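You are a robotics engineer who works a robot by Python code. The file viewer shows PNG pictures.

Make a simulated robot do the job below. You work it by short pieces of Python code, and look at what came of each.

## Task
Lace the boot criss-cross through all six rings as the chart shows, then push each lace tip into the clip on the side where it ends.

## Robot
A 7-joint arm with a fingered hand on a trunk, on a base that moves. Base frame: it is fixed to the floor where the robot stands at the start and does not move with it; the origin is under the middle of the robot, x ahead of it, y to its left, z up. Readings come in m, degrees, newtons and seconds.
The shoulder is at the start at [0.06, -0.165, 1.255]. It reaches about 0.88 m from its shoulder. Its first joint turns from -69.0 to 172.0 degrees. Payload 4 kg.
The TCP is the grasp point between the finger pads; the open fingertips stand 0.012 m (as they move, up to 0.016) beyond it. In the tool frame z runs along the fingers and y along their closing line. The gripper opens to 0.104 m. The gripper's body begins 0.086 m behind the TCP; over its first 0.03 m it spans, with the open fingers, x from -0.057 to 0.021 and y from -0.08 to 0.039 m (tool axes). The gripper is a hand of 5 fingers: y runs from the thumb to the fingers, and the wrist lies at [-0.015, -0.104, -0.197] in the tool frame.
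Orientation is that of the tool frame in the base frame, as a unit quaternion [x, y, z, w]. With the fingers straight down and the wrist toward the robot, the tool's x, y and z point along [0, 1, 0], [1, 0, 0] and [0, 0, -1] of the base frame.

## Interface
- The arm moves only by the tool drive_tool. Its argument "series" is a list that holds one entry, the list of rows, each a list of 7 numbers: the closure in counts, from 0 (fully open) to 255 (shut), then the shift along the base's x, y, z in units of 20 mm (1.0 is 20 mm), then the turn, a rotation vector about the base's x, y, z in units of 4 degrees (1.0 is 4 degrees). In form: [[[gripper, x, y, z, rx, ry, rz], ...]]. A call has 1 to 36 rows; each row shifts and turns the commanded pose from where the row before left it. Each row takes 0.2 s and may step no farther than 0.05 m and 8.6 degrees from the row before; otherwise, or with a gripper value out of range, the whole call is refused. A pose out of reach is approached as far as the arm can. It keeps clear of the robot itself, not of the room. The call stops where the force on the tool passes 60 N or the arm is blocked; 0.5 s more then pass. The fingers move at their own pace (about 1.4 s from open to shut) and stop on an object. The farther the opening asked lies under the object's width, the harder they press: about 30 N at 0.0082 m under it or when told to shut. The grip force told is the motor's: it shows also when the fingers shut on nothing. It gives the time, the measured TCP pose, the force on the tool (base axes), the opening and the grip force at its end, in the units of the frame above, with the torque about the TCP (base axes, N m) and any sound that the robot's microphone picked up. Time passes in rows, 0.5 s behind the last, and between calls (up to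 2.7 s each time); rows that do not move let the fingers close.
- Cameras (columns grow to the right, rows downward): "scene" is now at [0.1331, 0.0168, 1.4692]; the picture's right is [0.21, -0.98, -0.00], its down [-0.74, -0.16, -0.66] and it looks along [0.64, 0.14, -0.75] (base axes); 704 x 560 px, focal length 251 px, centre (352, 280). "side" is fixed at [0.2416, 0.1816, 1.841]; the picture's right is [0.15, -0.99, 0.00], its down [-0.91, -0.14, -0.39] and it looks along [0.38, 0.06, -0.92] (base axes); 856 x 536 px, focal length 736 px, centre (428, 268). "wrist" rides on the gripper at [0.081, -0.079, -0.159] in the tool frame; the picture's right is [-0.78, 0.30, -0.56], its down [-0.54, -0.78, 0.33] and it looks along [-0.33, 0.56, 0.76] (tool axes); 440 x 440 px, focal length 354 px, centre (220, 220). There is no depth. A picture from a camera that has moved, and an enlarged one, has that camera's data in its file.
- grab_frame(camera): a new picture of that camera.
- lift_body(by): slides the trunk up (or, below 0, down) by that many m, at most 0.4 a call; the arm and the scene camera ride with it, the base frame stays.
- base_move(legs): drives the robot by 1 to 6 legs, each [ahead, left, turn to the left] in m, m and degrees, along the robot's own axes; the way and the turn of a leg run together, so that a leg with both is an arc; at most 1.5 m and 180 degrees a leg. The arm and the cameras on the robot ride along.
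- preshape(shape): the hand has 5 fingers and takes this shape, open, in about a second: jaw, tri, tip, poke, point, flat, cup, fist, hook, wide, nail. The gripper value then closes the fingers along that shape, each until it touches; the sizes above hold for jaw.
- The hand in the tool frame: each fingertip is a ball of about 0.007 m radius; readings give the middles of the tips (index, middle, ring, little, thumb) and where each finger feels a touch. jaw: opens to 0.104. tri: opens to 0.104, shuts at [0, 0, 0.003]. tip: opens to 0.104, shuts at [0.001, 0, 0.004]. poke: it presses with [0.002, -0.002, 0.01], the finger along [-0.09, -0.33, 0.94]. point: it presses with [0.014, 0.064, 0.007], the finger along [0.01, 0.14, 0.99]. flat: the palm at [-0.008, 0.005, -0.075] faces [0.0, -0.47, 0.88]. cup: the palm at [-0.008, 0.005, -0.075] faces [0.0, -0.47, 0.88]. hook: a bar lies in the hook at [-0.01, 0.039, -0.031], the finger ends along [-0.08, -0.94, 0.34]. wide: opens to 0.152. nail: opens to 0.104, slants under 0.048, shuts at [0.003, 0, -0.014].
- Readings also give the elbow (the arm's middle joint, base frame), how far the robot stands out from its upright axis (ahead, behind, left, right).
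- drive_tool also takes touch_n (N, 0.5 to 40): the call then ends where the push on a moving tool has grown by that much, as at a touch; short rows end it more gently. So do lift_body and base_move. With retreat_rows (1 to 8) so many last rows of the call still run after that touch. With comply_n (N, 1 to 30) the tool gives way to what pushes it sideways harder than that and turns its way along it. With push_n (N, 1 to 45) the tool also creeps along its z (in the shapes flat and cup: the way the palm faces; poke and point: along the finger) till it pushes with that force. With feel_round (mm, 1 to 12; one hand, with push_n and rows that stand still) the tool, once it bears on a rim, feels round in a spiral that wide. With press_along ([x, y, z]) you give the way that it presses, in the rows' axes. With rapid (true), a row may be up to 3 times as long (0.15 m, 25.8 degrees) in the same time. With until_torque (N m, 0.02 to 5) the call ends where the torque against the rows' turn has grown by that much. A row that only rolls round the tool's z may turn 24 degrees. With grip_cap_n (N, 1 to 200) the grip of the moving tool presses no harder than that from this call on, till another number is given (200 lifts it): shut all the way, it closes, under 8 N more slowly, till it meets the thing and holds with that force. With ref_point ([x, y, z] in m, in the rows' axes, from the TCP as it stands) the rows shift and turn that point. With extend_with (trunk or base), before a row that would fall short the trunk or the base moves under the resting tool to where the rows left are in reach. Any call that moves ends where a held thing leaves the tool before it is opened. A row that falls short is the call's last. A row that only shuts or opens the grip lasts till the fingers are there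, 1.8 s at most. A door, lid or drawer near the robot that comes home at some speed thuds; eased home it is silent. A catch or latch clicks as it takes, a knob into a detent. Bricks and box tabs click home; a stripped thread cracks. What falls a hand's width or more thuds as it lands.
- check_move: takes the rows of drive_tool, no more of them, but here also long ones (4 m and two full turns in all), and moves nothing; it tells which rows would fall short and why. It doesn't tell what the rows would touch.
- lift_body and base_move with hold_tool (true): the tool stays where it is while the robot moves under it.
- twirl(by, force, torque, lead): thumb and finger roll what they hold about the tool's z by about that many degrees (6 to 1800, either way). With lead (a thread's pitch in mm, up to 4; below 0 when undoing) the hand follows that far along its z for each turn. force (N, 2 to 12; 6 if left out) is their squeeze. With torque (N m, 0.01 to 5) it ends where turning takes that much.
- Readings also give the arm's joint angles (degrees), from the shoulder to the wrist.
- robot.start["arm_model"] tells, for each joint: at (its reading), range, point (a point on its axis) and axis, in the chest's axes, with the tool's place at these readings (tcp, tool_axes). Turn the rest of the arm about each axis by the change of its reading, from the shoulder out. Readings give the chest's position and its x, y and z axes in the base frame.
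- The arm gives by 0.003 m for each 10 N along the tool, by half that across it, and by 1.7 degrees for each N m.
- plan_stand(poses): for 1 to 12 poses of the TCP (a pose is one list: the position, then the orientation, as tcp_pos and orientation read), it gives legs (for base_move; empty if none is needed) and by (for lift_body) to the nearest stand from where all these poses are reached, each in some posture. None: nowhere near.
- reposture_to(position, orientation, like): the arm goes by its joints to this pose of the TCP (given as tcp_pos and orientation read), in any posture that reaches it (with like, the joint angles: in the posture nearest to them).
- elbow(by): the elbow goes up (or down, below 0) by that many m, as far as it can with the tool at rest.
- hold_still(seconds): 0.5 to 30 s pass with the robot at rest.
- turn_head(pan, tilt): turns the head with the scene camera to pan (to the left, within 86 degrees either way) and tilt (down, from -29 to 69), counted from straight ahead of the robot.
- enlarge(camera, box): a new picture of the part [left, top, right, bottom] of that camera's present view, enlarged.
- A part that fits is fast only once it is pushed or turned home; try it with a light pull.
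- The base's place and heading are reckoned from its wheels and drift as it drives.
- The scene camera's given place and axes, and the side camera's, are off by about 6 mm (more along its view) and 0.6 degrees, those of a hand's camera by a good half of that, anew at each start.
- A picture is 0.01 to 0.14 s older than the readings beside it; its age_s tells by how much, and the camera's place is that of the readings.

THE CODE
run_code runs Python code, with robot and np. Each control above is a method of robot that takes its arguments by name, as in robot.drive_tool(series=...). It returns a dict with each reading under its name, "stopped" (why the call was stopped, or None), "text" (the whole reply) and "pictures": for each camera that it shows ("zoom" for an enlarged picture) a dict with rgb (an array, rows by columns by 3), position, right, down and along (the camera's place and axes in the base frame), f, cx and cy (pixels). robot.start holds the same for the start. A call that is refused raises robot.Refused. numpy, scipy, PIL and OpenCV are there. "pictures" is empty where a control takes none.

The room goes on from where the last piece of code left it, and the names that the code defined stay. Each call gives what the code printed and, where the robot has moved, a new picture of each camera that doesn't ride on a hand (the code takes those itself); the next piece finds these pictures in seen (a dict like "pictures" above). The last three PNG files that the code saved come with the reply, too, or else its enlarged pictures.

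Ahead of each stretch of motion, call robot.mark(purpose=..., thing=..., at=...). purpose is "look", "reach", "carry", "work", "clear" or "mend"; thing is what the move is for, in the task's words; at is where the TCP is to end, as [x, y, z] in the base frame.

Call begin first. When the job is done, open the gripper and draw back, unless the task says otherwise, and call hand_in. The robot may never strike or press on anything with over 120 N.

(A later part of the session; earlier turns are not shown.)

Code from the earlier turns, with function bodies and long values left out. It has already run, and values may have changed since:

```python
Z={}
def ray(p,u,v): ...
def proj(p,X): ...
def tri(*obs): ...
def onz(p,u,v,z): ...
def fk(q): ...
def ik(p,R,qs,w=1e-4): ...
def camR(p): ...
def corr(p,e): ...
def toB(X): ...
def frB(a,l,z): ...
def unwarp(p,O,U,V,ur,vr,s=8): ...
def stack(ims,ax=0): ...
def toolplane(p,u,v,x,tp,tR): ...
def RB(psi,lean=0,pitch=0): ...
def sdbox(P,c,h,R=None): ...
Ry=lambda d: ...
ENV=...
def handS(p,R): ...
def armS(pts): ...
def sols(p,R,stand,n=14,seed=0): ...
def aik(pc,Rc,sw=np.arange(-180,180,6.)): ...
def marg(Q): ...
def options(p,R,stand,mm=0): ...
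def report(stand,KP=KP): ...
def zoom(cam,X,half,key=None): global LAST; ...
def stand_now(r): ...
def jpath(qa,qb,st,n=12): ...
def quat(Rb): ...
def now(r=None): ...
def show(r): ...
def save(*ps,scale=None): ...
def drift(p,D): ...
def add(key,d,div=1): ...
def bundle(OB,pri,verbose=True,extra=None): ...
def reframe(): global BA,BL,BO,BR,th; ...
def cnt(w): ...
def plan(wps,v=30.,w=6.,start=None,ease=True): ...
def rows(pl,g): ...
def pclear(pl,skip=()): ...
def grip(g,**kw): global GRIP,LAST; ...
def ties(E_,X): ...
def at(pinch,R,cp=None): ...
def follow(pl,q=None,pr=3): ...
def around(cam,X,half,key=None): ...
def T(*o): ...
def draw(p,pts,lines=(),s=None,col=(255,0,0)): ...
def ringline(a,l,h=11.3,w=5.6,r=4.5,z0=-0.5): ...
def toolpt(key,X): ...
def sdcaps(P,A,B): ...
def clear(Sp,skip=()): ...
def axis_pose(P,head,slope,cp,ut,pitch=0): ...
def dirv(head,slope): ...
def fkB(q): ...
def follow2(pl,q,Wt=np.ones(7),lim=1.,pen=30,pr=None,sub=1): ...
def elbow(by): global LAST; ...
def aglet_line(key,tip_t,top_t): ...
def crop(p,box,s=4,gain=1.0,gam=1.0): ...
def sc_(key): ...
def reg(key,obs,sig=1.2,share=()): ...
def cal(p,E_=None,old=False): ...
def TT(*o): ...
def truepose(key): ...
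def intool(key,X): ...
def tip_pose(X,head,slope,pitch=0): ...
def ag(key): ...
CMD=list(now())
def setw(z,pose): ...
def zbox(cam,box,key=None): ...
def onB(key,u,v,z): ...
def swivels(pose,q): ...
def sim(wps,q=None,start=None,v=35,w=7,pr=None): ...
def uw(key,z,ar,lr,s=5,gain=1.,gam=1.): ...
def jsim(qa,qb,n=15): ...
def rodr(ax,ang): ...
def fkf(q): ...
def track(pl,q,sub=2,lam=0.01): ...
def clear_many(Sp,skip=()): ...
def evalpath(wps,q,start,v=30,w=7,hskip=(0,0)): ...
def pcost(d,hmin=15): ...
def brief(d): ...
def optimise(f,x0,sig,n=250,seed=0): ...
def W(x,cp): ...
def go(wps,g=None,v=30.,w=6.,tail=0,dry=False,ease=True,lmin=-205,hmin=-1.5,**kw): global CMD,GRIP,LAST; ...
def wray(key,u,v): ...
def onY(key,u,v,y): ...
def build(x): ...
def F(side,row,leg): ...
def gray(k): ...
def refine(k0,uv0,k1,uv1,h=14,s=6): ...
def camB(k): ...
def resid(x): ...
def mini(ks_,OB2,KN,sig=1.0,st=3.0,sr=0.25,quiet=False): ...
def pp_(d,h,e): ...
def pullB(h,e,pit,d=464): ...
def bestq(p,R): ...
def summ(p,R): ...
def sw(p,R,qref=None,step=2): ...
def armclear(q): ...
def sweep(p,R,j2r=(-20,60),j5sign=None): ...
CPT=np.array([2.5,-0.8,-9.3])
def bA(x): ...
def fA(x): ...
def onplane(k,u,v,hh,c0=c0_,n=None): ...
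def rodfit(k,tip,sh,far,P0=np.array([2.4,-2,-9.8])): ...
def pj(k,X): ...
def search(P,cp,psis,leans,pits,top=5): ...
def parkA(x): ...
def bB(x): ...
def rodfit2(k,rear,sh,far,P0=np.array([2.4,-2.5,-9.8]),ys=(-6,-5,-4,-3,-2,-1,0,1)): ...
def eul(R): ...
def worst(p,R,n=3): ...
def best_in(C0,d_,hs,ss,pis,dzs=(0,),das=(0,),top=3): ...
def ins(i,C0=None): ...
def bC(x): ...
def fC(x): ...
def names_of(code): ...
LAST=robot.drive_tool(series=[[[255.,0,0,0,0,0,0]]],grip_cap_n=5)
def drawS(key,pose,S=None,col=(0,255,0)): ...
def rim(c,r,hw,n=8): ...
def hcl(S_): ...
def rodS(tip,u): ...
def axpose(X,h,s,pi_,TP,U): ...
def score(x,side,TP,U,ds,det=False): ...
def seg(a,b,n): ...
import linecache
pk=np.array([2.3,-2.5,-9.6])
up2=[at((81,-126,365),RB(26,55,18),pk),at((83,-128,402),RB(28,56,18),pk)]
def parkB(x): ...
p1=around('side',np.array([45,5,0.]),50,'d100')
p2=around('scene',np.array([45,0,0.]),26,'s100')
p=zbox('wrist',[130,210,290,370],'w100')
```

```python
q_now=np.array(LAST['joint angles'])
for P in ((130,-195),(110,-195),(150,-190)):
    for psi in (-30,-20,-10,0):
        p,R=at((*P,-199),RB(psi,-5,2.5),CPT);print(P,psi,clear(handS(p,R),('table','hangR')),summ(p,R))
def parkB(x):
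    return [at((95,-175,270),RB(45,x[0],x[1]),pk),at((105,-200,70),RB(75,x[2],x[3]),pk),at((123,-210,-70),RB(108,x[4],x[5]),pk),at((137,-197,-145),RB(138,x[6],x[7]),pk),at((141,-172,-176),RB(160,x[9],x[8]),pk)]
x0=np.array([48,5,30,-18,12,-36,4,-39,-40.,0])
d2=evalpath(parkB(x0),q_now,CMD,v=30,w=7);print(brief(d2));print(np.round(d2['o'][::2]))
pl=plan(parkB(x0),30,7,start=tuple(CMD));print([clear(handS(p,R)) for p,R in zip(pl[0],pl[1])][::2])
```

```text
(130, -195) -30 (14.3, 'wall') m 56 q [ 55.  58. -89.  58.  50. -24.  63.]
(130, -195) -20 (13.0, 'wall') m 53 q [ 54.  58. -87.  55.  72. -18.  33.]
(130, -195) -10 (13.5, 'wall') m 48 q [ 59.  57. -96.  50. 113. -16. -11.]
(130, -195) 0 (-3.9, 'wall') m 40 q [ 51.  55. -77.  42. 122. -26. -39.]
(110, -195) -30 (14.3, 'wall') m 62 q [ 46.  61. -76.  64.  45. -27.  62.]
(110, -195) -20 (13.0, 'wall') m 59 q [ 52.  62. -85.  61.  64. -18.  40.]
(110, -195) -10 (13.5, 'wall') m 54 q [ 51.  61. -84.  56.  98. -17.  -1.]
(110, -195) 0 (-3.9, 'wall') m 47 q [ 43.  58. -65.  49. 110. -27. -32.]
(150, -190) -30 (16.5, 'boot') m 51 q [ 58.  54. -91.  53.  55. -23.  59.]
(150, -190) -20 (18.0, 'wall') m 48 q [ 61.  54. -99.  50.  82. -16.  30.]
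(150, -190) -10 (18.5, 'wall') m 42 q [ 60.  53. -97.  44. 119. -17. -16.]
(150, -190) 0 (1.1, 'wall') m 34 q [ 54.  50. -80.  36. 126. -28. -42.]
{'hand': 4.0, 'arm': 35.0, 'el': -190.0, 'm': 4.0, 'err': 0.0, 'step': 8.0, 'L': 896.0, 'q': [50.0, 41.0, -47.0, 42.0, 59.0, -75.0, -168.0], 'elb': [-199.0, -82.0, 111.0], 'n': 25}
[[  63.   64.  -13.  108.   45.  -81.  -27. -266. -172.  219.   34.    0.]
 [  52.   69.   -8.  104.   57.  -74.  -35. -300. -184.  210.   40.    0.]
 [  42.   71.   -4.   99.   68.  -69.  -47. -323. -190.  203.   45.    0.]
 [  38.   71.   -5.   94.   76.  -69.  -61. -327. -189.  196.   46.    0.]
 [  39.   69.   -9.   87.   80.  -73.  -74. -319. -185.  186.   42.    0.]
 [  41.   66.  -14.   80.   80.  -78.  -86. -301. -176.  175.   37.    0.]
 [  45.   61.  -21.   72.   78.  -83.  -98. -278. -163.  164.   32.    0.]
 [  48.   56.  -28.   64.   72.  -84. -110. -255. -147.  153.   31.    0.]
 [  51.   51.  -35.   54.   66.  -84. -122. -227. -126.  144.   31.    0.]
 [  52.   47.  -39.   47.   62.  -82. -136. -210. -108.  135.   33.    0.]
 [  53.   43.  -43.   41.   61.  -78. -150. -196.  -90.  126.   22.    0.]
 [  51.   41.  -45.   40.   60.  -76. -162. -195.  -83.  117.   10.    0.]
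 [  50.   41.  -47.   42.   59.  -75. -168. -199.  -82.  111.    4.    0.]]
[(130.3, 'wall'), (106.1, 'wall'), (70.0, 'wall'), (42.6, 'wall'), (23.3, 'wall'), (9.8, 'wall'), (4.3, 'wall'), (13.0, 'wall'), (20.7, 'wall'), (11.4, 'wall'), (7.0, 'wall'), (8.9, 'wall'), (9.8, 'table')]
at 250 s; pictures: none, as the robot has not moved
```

```python
def parkB(x):
    return [at((95,x[10],270),RB(45,x[0],x[1]),pk),at((105,x[11],70),RB(75,x[2],x[3]),pk),at((123,-200,-70),RB(108,x[4],x[5]),pk),at((137,-188,-145),RB(x[12],x[6],x[7]),pk),at((142,-163,-175),RB(157,x[9],x[8]),pk)]
def fB(x):
    w=parkB(x);d=evalpath(w,q_now,CMD,v=30,w=7,hskip=(0,0))
    pl=plan(w,30,7,start=tuple(CMD));hs=np.vstack([handS(p,R) for p,R in zip(pl[0],pl[1])])
    wl=(sdbox(hs[:,:3],*ENV['wall'])-hs[:,3]).min()
    return pcost(d,8)+10*max(0,24-wl)+6*max(0,9-d['m'])+3*abs(x[9]+3)+3*max(0,x[10]+150)+3*max(0,x[11]+185)+2*abs(x[12]-138)+2*max(0,-x[4])+2*max(0,-x[6]-3)
x0=np.array([48,-5,30,-28,12,-38,4,-41,-43.,-3,-155,-188,138])
xb,c=optimise(fB,x0,[6]*10+[5,5,3],n=150);print(np.round(xb),c)
d2=evalpath(parkB(xb),q_now,CMD,v=30,w=7);print(brief(d2))
pl=plan(parkB(xb),30,7,start=tuple(CMD));print([clear(handS(p,R)) for p,R in zip(pl[0],pl[1])][::2])
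p,R=parkB(xb)[-1];print(worst(p,R),p+R@np.array([32.3,-4.5,-5.6]))
```

```text
[  51.   -1.   39.  -31.   19.  -42.    5.  -48.  -45.   -4. -150. -195.  138.] 874.3454996473015
{'hand': 9.0, 'arm': 22.0, 'el': -190.0, 'm': 18.0, 'err': 0.0, 'step': 7.0, 'L': 872.0, 'q': [47.0, 43.0, -49.0, 51.0, 55.0, -72.0, -154.0], 'elb': [-212.0, -90.0, 105.0], 'n': 24}
[(134.0, 'wall'), (122.8, 'wall'), (106.6, 'wall'), (86.0, 'wall'), (67.2, 'wall'), (53.7, 'wall'), (50.1, 'wall'), (48.0, 'wall'), (36.0, 'wall'), (28.9, 'wall'), (31.8, 'wall'), (13.6, 'table')]
[(3, (8.8, 'table')), (6, (8.9, 'table')), (7, (9.0, 'table'))] [ 132.9087 -191.9367 -175.1124]
at 250 s; pictures: none, as the robot has not moved
```

```python
wB=parkB(xb);wB[-1]=at((142,-163,-173.5),RB(157,-3,-44),pk)
robot.mark(purpose="carry", thing="lay the lace tip on the table on the right", at=[float(x) for x in frB(*wB[-1][0])])
r=go(wB,v=28,w=7,tail=1,hmin=6)
q_now=np.array(LAST['joint angles']); print(armclear(q_now))
zbox('wrist',[0,0,440,440],'w101');around('side',(100,-140,-180),130,'d101')
save(crop(Z['w101'],(0,0,440,440),2,1.6,.6),uw('w101',-199.5,(0,240),(-280,-40),3,1.5,.6),Z['d101'])
```

```text
rows 26 hand ((10.7, 'table'), 24, 25) elbow l min -190 joint margin 17 err 0.3 arm (20.8, 'toe') end [  48.   43.  -48.   50.   56.  -73. -155. -210.  -89.  106.]
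t 255.7 stop None tcpB [ 147.2 -163.2 -181. ] F [0.4, -0.1, -0.5] w 0.0001 gf 2.9 q [47.6, 42.9, -48.1, 50.7, 55.4, -73.3, -155.1] elbow [-211.  -89.  106.] tips [0.0043, 0.0038, -0.0125] [0.0032, -0.0089, -0.0146] chestz 1.2549
    touch: [[0.0024, -0.0006, -0.0081], -, -, -, [0.0029, -0.0033, -0.0079]]
    joints allow a turn about the tool's z of: [360.0, -120.0]
read-cmd [-0.02  0.08  1.17] [-0.3   0.3   0.04]
(22.0, 'toe')
at 256 s; pictures: scene, side, v0.png, v1.png, v2.png
```

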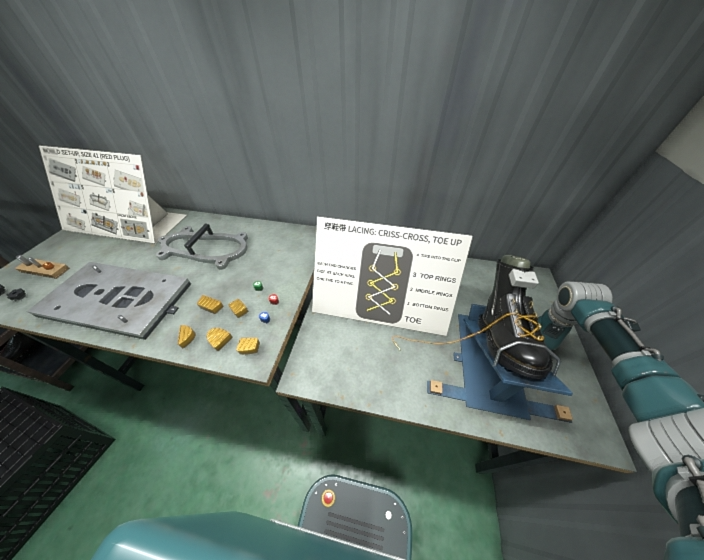

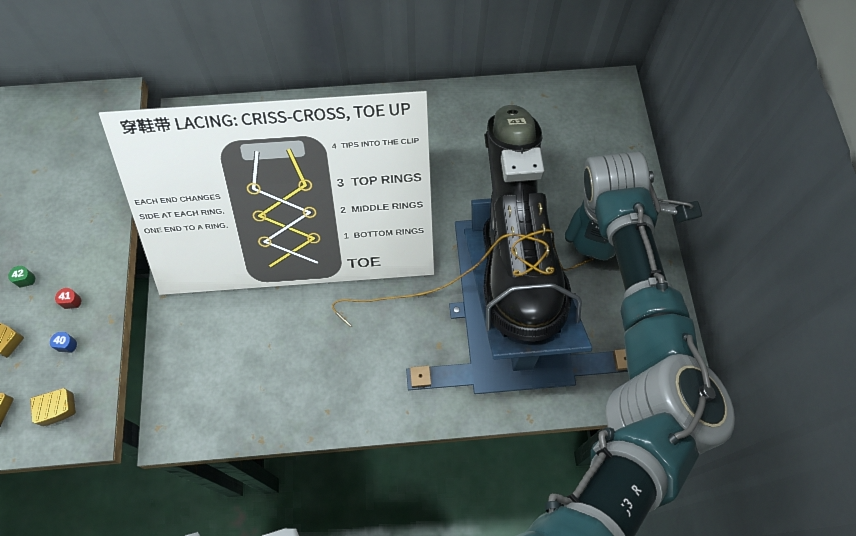

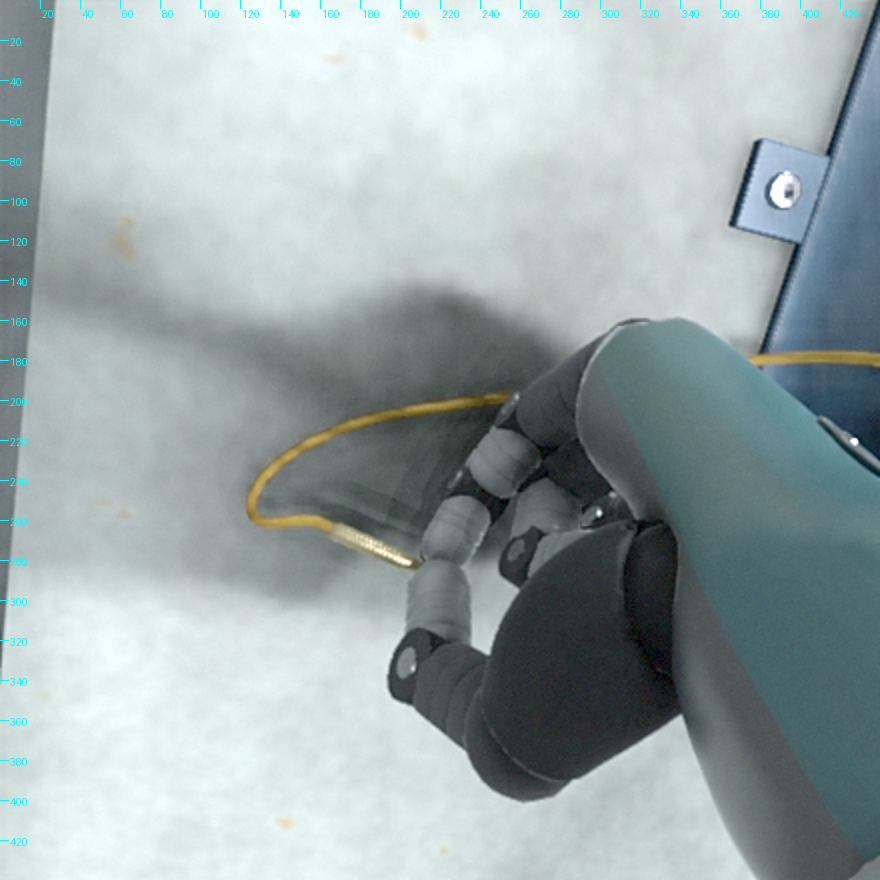

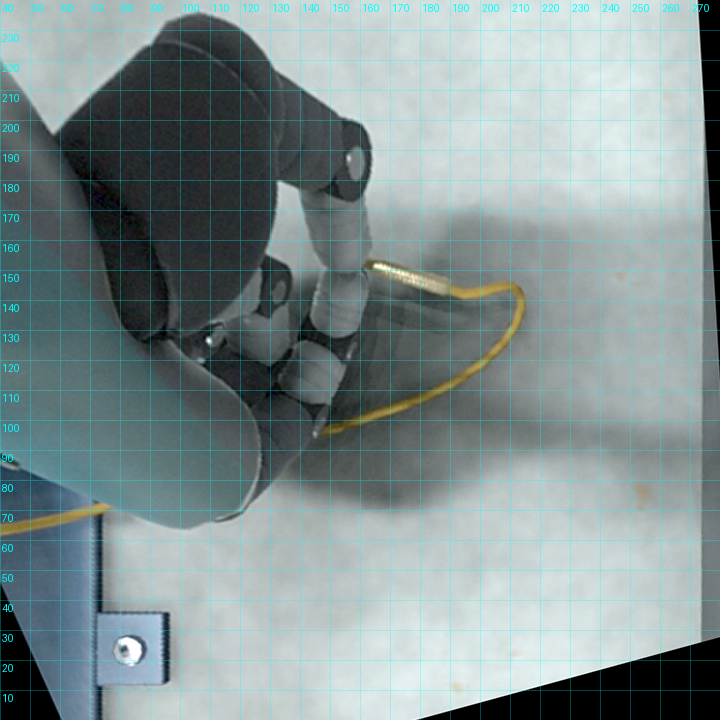

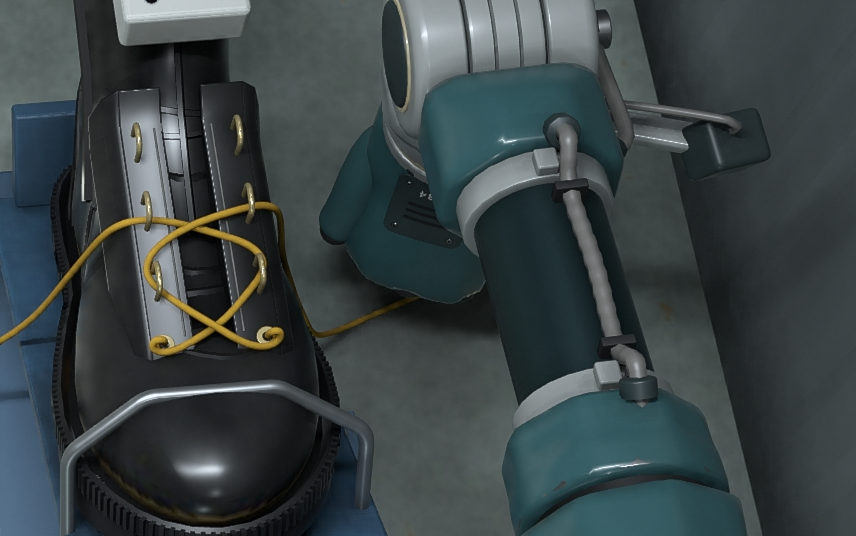

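```python
robot.mark(purpose="clear", thing="lace tip laid on the table", at=[float(x) for x in frB(*CMD[0])])
r=grip(cnt(13))
zbox('wrist',[60,150,320,410],'w102')
save(crop(Z['w102'],(0,0,440,440),2,1.6,.6),uw('w102',-199,(80,200),(-240,-120),6,1.5,.6))
```

```text
t 257.0 stop None tcpB [ 147.4 -163.4 -180.9] F [-0.7, 0.4, 0.3] w 0.0134 gf 0.0 q [47.6, 42.9, -48.0, 50.6, 55.5, -73.3, -155.0] elbow [-211.  -89.  106.] tips [0.003, 0.0141, -0.0141] [0.002, -0.0141, -0.0153] chestz 1.2549
    mean force: [-0.33, -0.09, -0.02]
    joints allow a turn about the tool's z of: [360.0, -120.0]
at 257 s; pictures: scene, side, v0.png, v1.png
```

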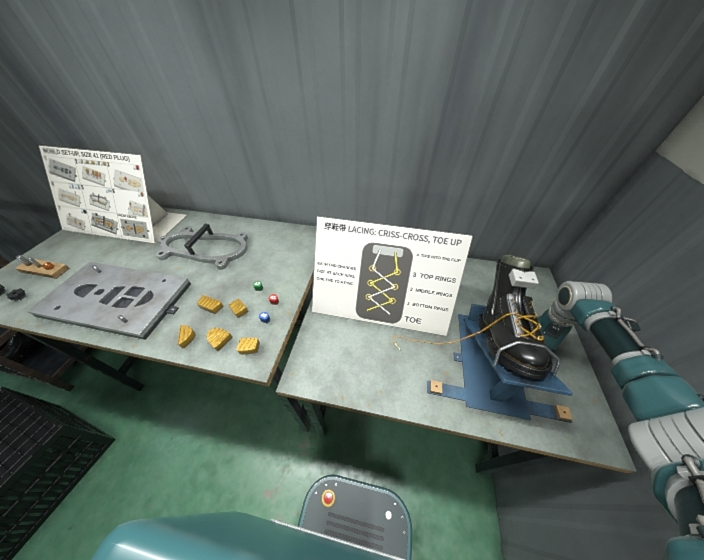

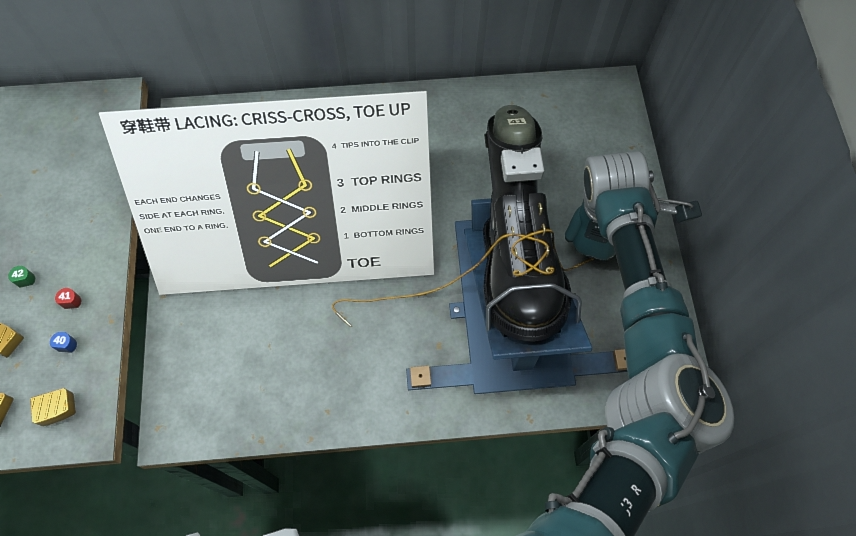

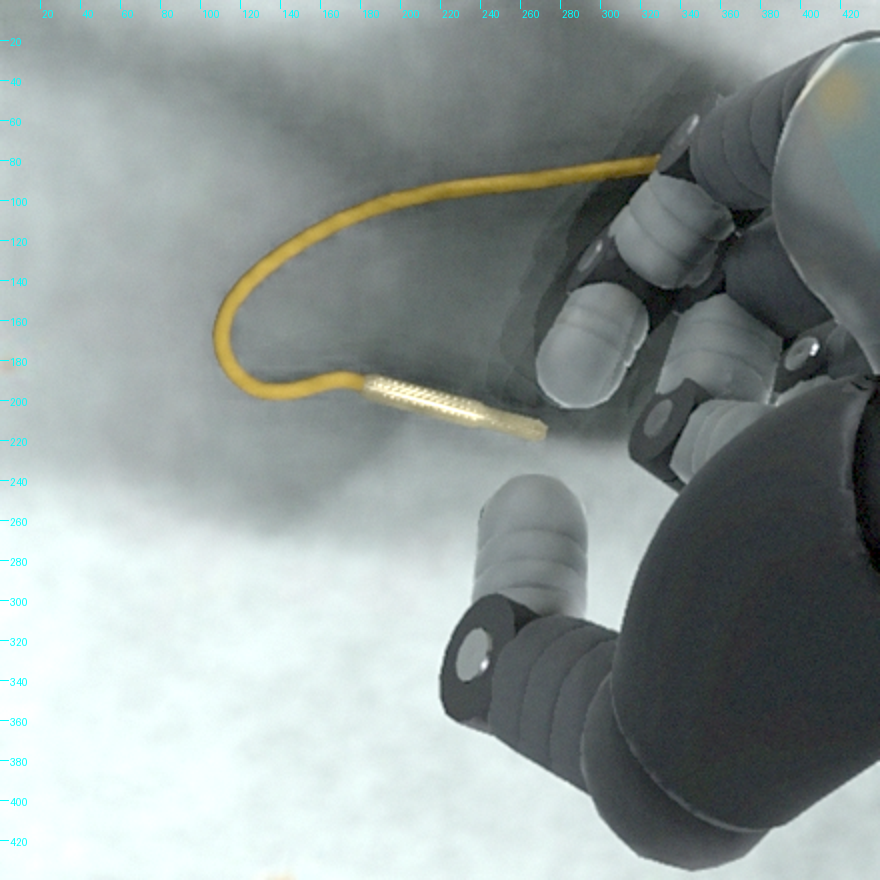

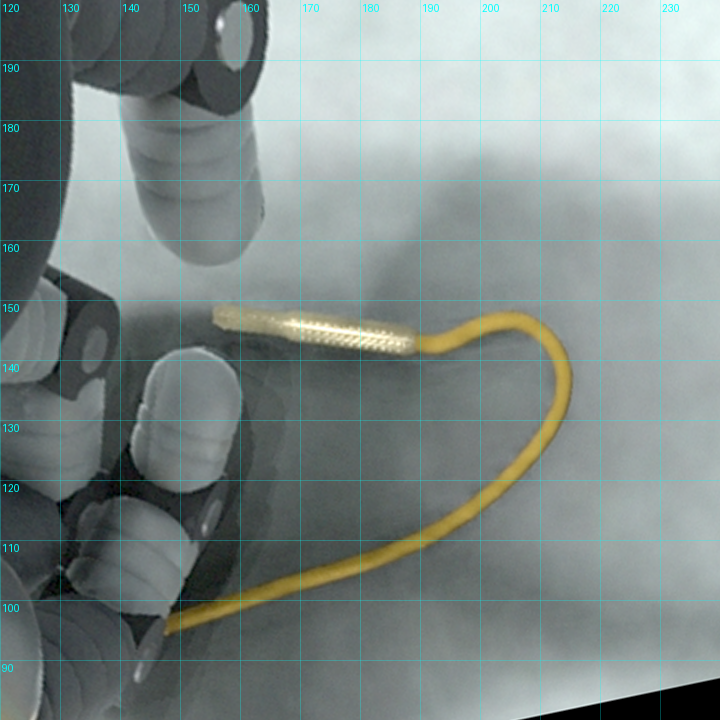

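```python
q_now=np.array(LAST['joint angles'])
PB=np.array([143.4,-184.5,-198.8]);RpB=RB(-13,-5,2.5)
hov=at(PB+[0,0,14],RpB,CPT);print(clear(handS(*hov),('table',)),clear(handS(*at(PB,RpB,CPT)),('table',)),summ(*hov))
def trB(x): return W(x,CPT)+[at(PB+[0,0,32],RB(-10,-6,-2),CPT),hov]
def fT(x):
    w=trB(x);d=evalpath(w,q_now,CMD,v=30,w=7.5,hskip=(2,3));return pcost(d,15)+3*max(0,20-d['m'])
x0=np.array([138,-160,-145,125,0,-42, 130,-165,-135,70,0,-32, 135,-175,-145,15,-5,-15.])
xt,c=optimise(fT,x0,[8,6,10,6,6,6]*3,n=200);print(np.round(xt).reshape(-1,6),c)
d=evalpath(trB(xt),q_now,CMD,v=30,w=7.5,hskip=(2,3));print(brief(d));print(np.round(d['o'][::2]))
```

```text
(16.2, 'hangR') (7.7, 'hangR') m 51 q [ 58.  57. -90.  53.  91. -19.  10.]
[[ 134. -161. -159.  112.   12.  -33.]
 [ 134. -160. -159.   60.   18.  -16.]
 [ 143. -180. -166.    2.   -2.   -5.]] 416.2445545001947
{'hand': 16.0, 'arm': 27.0, 'el': -97.0, 'm': 19.0, 'err': 0.0, 'step': 9.0, 'L': 412.0, 'q': [28.0, 42.0, -14.0, 53.0, 53.0, -43.0, -5.0], 'elb': [-272.0, -93.0, 56.0], 'n': 25}
[[  48.   42.  -47.   49.   57.  -73. -153. -209.  -88.  106.   19.    0.]
 [  48.   42.  -44.   47.   59.  -75. -145. -205.  -87.  108.   27.    0.]
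 [  49.   41.  -40.   44.   63.  -76. -135. -202.  -85.  110.   37.    0.]
 [  48.   41.  -36.   43.   65.  -75. -125. -203.  -85.  109.   40.    0.]
 [  46.   42.  -33.   44.   67.  -72. -113. -211.  -88.  104.   42.    0.]
 [  44.   43.  -29.   46.   68.  -69. -100. -221.  -92.   98.   44.    0.]
 [  41.   43.  -26.   48.   68.  -65.  -87. -232.  -96.   91.   46.    0.]
 [  40.   43.  -24.   48.   67.  -62.  -73. -234.  -95.   88.   46.    0.]
 [  39.   43.  -22.   47.   66.  -60.  -60. -235.  -94.   86.   45.    0.]
 [  39.   42.  -20.   46.   64.  -57.  -46. -236.  -93.   84.   44.    0.]
 [  38.   42.  -18.   45.   61.  -55.  -32. -238.  -93.   81.   43.    0.]
 [  34.   43.  -16.   49.   58.  -51.  -15. -252.  -96.   73.   47.    0.]
 [  28.   42.  -14.   53.   53.  -43.   -5. -272.  -93.   56.   51.    0.]]
at 257 s; pictures: none, as the robot has not moved
```

```python
robot.mark(purpose="reach", thing="lace tip lying on the table on the right, by its rear end", at=[float(v) for v in frB(*at(PB,RpB,CPT)[0])])
xt[2]+=4;xt[8]+=4;xt[14]+=3
r=go(trB(xt),v=30,w=7.5,tail=1,hmin=6)
q_now=np.array(LAST['joint angles']); print(armclear(q_now))
p3=zbox('wrist',[110,190,310,390],'w103')
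save(p3)
```

```text
rows 26 hand ((10.8, 'plate'), 0, 25) elbow l min -97 joint margin 19 err 0.3 arm (23.7, 'toe') end [  28.   42.  -14.   53.   53.  -43.   -6. -272.  -93.   56.]
t 262.8 stop None tcpB [ 144.6 -187.7 -192.7] F [1.8, 0.6, -0.7] w 0.0135 gf 0.0 q [28.4, 42.3, -14.3, 53.9, 51.6, -43.1, -4.1] elbow [-273.  -92.   57.] tips [0.003, 0.0141, -0.0141] [0.002, -0.0141, -0.0153] chestz 1.254
    joints allow a turn about the tool's z of: [90.0, -30.0]
read-cmd [ 0.44 -1.3   1.49] [-0.09 -0.04 -0.1 ]
(37.8, 'wall')
at 263 s; pictures: scene, side, v0.png
```

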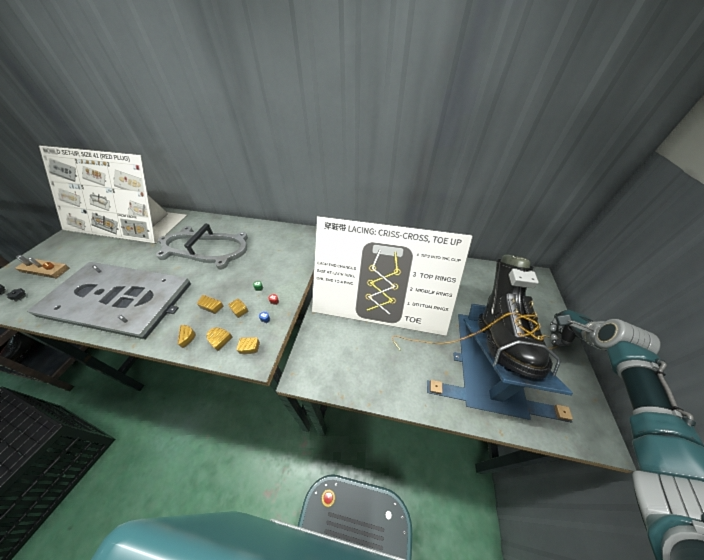

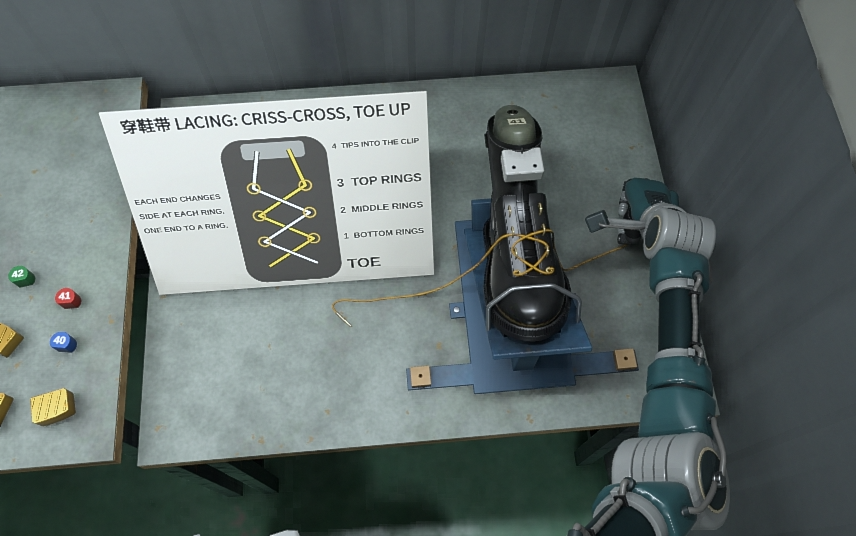

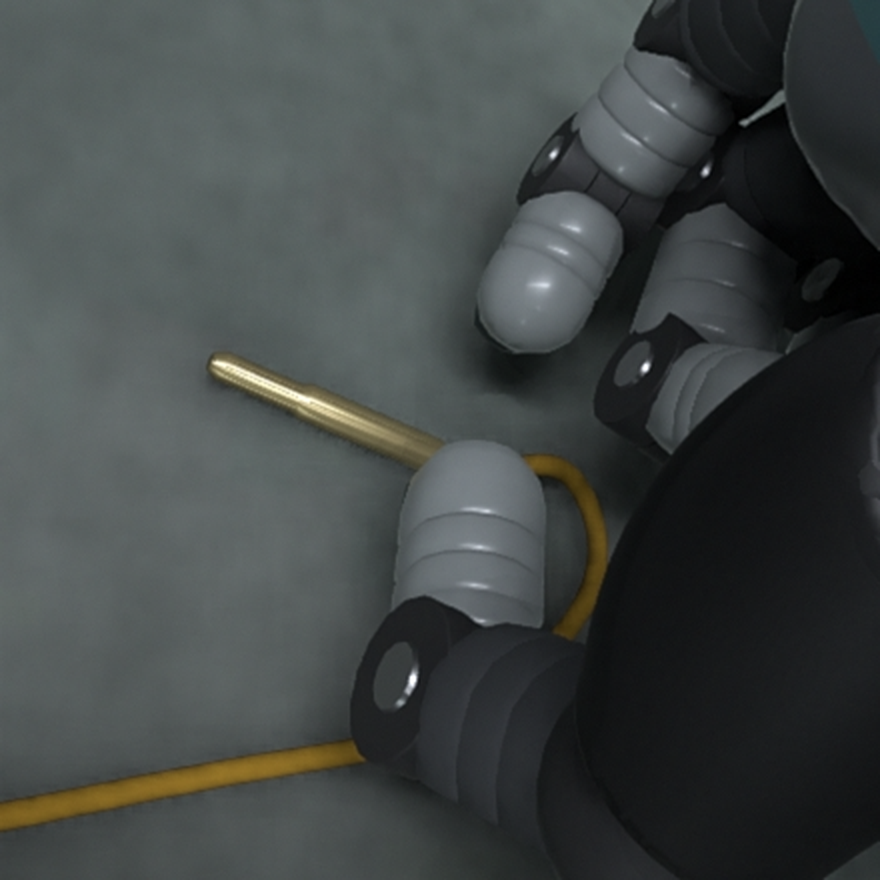

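```python
for z in (-198.9,-200.3,-202):
    t_=onB('w103',209,361,z); s_=onB('w103',307,399,z); m_=onB('w103',428,455,z)
    u=(t_-m_)/np.linalg.norm(t_-m_)
    print(z,t_,s_,'head',np.degrees(np.arctan2(u[1],u[0])),'tip-sh',np.linalg.norm(t_-s_),'rear',t_-33.7*u,'pinch',t_-29*u)
print(TT(('w102',546,431),('w103',209,361)))
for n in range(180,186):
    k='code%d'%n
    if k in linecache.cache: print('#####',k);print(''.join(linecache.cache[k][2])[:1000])
```

```text
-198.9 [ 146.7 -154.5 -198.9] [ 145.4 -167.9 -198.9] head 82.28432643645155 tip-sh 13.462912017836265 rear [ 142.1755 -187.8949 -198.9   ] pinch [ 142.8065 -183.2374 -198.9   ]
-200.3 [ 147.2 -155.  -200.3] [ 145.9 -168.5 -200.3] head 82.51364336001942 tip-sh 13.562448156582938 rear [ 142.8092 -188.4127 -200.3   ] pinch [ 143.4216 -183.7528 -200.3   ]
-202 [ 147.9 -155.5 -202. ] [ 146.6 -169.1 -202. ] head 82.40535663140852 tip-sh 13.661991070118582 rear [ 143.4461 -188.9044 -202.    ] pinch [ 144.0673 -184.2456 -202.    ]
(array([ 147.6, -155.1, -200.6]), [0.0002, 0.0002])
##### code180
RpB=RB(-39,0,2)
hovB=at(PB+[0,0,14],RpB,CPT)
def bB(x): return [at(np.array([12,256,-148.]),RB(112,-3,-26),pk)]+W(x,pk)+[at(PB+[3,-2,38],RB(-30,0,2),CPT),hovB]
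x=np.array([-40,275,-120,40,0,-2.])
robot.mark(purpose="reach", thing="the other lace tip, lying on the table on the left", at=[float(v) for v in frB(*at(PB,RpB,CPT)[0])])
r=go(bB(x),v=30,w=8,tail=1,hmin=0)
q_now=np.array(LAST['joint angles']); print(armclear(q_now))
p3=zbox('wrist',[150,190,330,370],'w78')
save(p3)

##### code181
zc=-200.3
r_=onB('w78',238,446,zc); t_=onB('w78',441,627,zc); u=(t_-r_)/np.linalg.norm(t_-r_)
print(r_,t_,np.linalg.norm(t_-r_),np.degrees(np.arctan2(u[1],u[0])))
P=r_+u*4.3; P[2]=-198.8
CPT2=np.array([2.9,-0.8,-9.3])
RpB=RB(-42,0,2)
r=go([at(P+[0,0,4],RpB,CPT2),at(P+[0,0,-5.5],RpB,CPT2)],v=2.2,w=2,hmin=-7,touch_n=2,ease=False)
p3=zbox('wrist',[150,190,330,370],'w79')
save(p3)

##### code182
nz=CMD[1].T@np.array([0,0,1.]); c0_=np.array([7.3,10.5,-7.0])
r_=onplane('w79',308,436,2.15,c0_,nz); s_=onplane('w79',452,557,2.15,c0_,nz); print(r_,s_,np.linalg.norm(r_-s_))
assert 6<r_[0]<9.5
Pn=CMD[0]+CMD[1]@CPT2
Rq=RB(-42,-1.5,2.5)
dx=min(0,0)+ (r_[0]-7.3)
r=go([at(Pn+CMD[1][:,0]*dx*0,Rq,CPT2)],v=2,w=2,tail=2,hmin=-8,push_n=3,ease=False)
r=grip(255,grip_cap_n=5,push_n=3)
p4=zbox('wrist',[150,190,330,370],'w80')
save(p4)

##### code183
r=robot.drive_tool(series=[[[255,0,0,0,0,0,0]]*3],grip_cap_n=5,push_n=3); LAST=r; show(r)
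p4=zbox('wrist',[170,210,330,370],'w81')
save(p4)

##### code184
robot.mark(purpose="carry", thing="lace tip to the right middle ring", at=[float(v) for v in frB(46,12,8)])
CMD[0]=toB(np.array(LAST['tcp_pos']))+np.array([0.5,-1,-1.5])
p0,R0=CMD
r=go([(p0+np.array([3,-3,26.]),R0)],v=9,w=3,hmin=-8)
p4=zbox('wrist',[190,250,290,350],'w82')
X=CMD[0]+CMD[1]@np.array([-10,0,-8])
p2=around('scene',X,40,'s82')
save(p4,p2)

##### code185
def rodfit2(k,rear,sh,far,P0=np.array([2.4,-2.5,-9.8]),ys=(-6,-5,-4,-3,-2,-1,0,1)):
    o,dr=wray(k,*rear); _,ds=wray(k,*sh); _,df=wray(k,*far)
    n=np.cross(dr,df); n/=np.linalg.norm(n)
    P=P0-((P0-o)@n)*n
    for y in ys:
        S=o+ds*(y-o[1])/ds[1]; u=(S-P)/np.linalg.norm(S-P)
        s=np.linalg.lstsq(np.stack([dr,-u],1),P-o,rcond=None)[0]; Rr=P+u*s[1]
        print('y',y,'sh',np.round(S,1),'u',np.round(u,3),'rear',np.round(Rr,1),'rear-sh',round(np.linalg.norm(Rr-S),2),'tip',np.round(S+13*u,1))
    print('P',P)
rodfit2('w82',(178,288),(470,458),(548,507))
at 263 s; pictures: none, as the robot has not moved
```

```python
P=np.array([143.5,-184.1,-198.8]);RpB=RB(-11,-5,2.5)
r=go([at(P+[0,0,4],RpB,CPT),at(P+[0,0,-5.5],RpB,CPT)],v=2.2,w=2,hmin=-7,touch_n=2,ease=False)
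p3=zbox('wrist',[130,210,290,370],'w104')
save(p3)
```

```text
rows 9 hand ((-5.9, 'table'), 8, 9) elbow l min -92 joint margin 45 err 0.0 arm (30.5, 'plate') end [  30.   40.  -15.   47.   56.  -41.  -13. -264.  -85.   53.]
t 265.1 stop stopped in row 9: the force on the tool changed by as much as was asked; the commanded pose now lies on the row's line, as far along as the tool got tcpB [ 144.7 -187.6 -208.2] F [0.2, 0.4, 0.4] w 0.014 gf 0.1 q [29.5, 40.9, -14.3, 49.2, 55.7, -41.3, -11.4] elbow [-270.  -90.   53.] tips [0.003, 0.0141, -0.0141] [0.003, -0.0138, -0.0155] chestz 1.254
    touch: [-, -, -, -, [-0.0025, -0.0168, -0.0081]]
    joints allow a turn about the tool's z of: [90.0, -30.0]
    stopped in row 9: the force on the tool changed by as much as was asked; the commanded pose now lies on the row's line, as far along as the tool got
read-cmd [ 0.3  -1.63  5.49] [ 0.2  -0.03 -0.06]
CMD reset to reading
at 265 s; pictures: scene, side, v0.png
```

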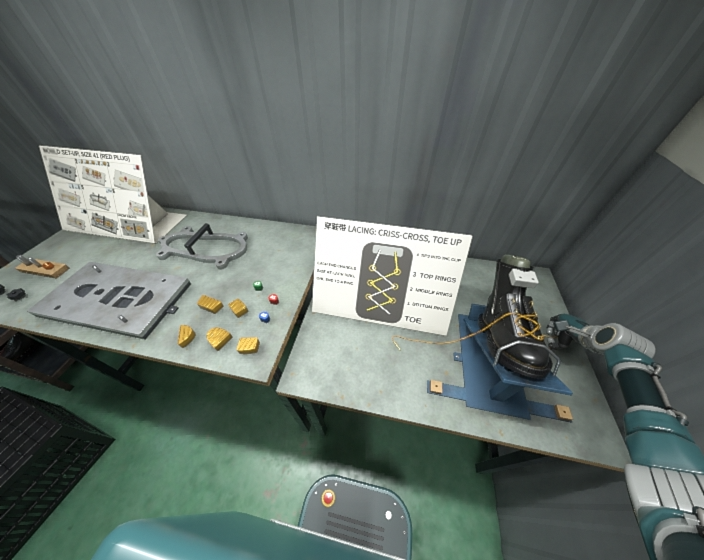

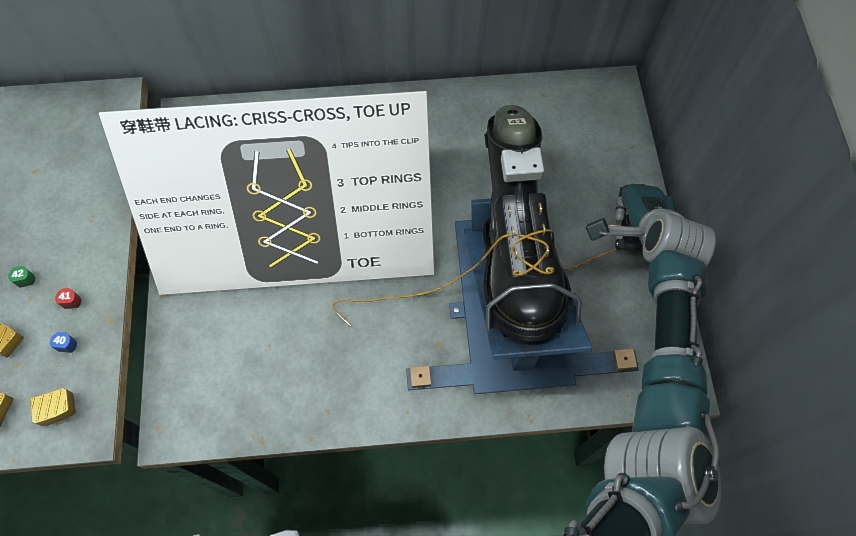

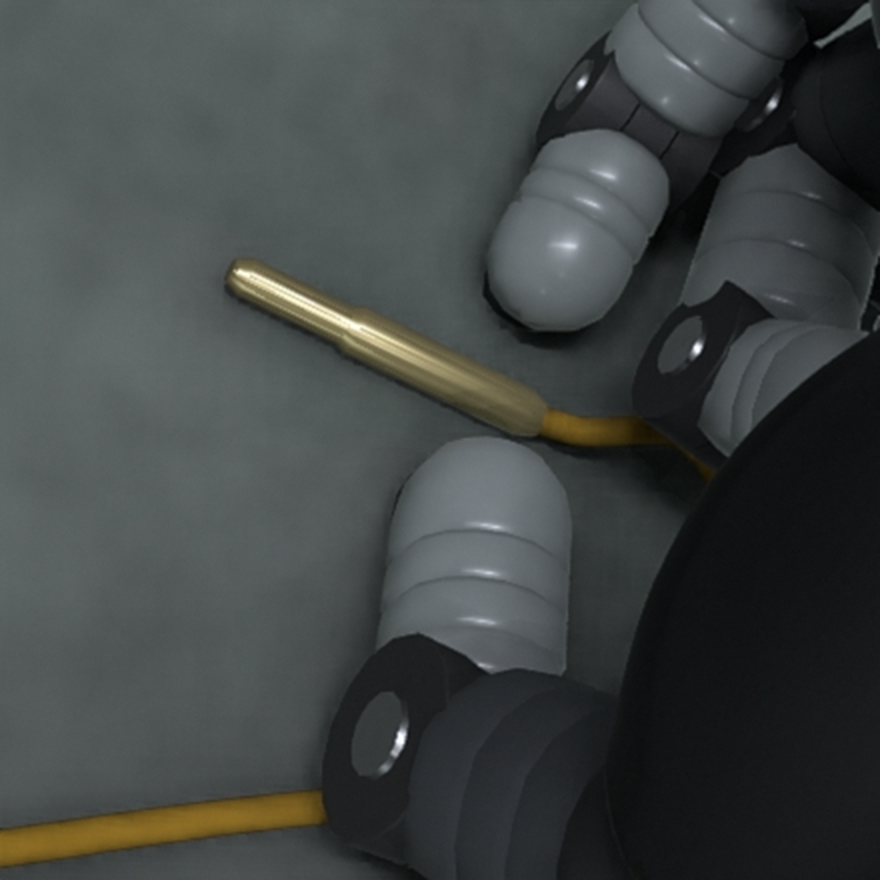

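```python
nz=CMD[1].T@np.array([0,0,1.]); c0_=np.array([-2.5,-16.8,-8.1])
for hh in (2.15,):
    t_=onplane('w104',227,270,hh,c0_,nz); r_=onplane('w104',543,422,hh,c0_,nz); print(t_,r_,np.linalg.norm(t_-r_), np.degrees(np.arctan2(t_[1]-r_[1],t_[0]-r_[0])))
c1=np.array([-2.3,-17,-7.4]);n1=Z['w54']['tool'][1].T@np.array([0,0,1.])
print(onplane('w54',322,234,2.15,c1,n1),onplane('w54',559,436,2.15,c1,n1))
```

```text
[31.5359 -0.9628 -6.4685] [-3.6735  1.3144 -9.5751] 35.4194372147305 -3.7003457463574945
[30.6485  7.6869 -3.1216] [-2.1878 -0.7533 -8.4644]
at 265 s; pictures: none, as the robot has not moved
```

```python
Pn=CMD[0]+CMD[1]@CPT
Rq=RB(-11,-4.5,2.5)
r=go([at(Pn-CMD[1][:,0]*1.4,Rq,CPT)],v=2,w=2,tail=2,hmin=-8,push_n=3,ease=False)
p3=zbox('wrist',[130,210,290,370],'w105')
r=robot.drive_tool(series=[[[255,0,0,0,0,0,0]]*4],grip_cap_n=5,push_n=3); LAST=r;GRIP=255; show(r)
p4=zbox('wrist',[130,210,290,370],'w106')
save(p3,p4)
```

```text
rows 3 hand ((-0.5, 'table'), 0, 1) elbow l min -88 joint margin 46 err 0.0 arm (33.7, 'plate') end [  30.   41.  -15.   48.   56.  -41.  -12. -265.  -88.   55.]
t 265.9 stop None tcpB [ 145.  -187.9 -208.5] F [-0.5, 0.3, 2.9] w 0.0141 gf 0.2 q [29.3, 40.9, -14.6, 49.5, 54.6, -40.7, -10.8] elbow [-269.  -86.   51.] tips [0.003, 0.0141, -0.0141] [0.0028, -0.0146, -0.0157] chestz 1.2541
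    mean force: [-0.18, 0.46, 2.4]
    touch: [-, -, -, -, [-0.0019, -0.0175, -0.0076]]
    joints allow a turn about the tool's z of: [90.0, -30.0]
read-cmd [ 0.62  1.19 -0.19] [-0.17 -0.27 -0.07]
CMD reset to reading
t 267.8 stop None tcpB [ 143.7 -188.8 -209.7] F [0.2, 0.1, 4.0] w 0.0005 gf 4.3 q [29.2, 40.9, -14.5, 49.6, 54.7, -40.7, -10.9] elbow [-271.  -88.   54.] tips [0.0049, 0.0052, -0.0146] [0.0031, -0.0101, -0.0154] chestz 1.254
    mean force: [0.64, -0.07, 2.16]
    touch: [[0.0025, -0.0012, -0.0102], -, -, -, [0.0024, -0.0057, -0.0092]]
    joints allow a turn about the tool's z of: [90.0, -30.0]
at 268 s; pictures: scene, side, v0.png, v1.png
```

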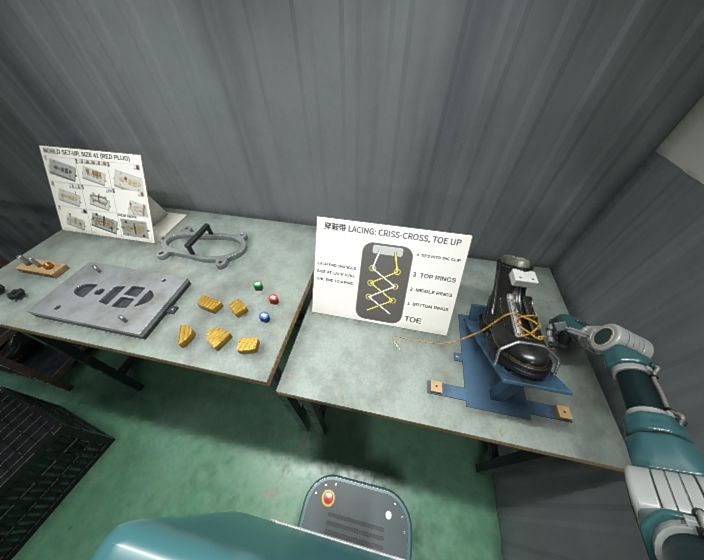

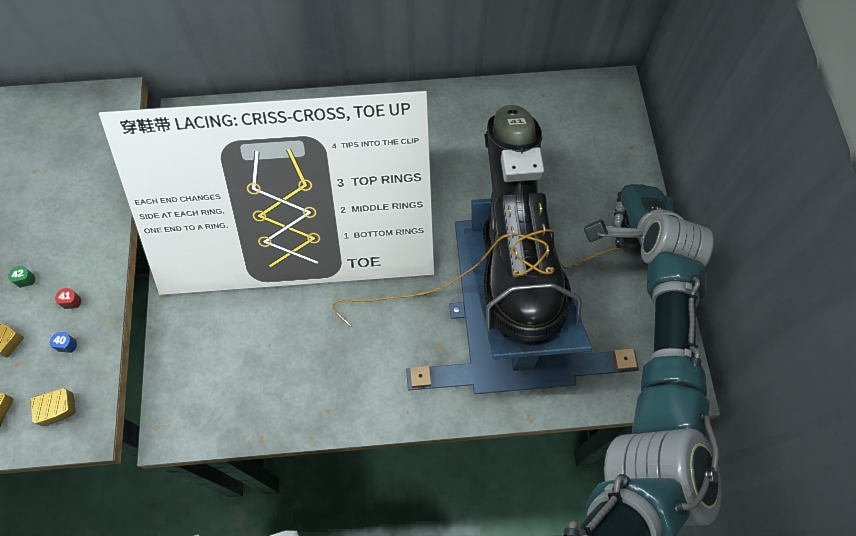

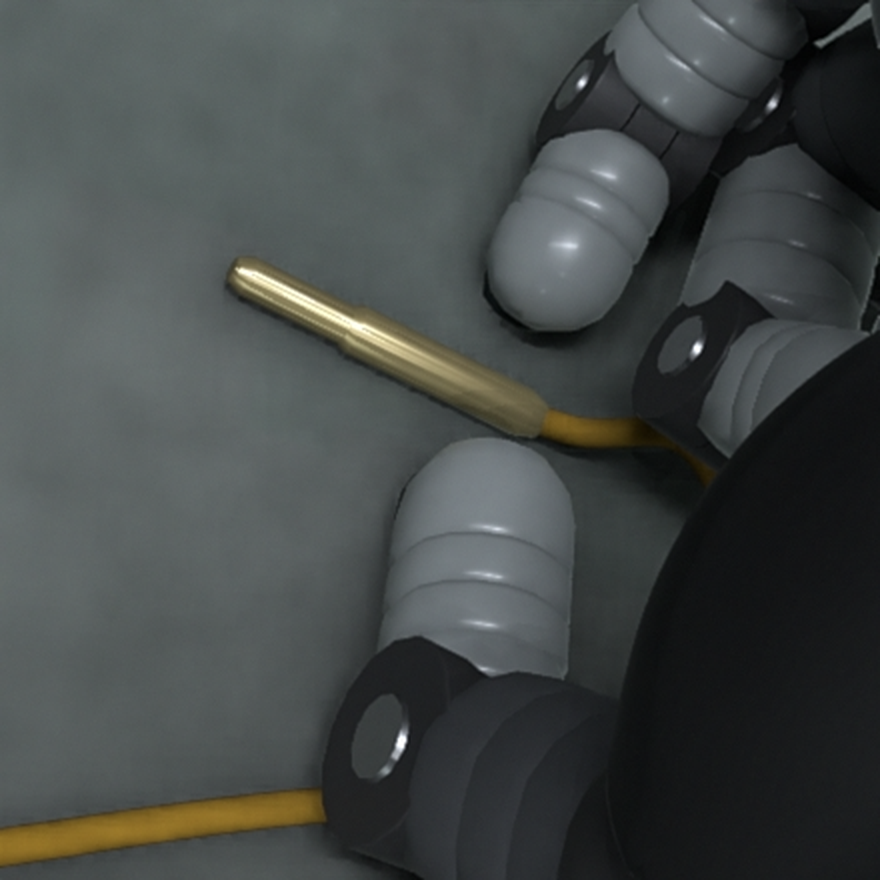

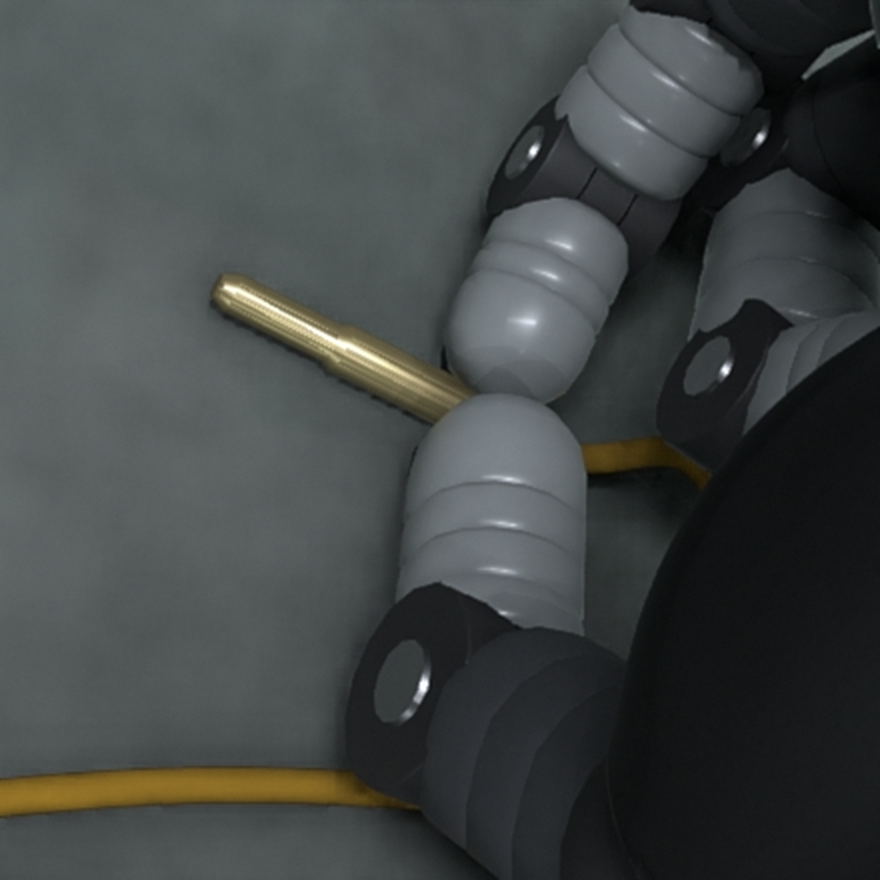

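```python
robot.mark(purpose="carry", thing="lace tip to the left top ring", at=[float(v) for v in frB(82,-18,22)])
CMD[0]=toB(np.array(LAST['tcp_pos']))+np.array([0,1,-1.0])
pc,Rc=CMD
r=go([(pc+np.array([-3,2,26.]),Rc)],v=9,w=3,hmin=-8)
p4=zbox('wrist',[150,230,270,350],'w107')
X=CMD[0]+CMD[1]@np.array([15,0,-8])
p2=around('side',X,40,'d107')
p3=around('scene',X,20,'s107')
save(p4,p2,p3)
```

```text
rows 5 hand ((0.0, 'table'), 0, 5) elbow l min -98 joint margin 48 err 0.0 arm (33.5, 'plate') end [  27.   43.  -14.   55.   54.  -44.   -7. -279.  -98.   57.]
t 269.2 stop None tcpB [ 140.8 -185.7 -185.8] F [0.0, -0.5, -0.6] w 0.0001 gf 4.8 q [27.2, 43.4, -13.9, 56.4, 52.9, -44.2, -5.7] elbow [-282.  -98.   56.] tips [0.0051, 0.0039, -0.0139] [0.0031, -0.0101, -0.0154] chestz 1.2531
    touch: [[0.0017, -0.0012, -0.0091], -, -, -, [0.0017, -0.0053, -0.0092]]
    joints allow a turn about the tool's z of: [100.0, -40.0]
read-cmd [ 0.07  0.11 -1.1 ] [-0.07  0.1   0.08]
at 269 s; pictures: scene, side, v0.png, v1.png, v2.png
```

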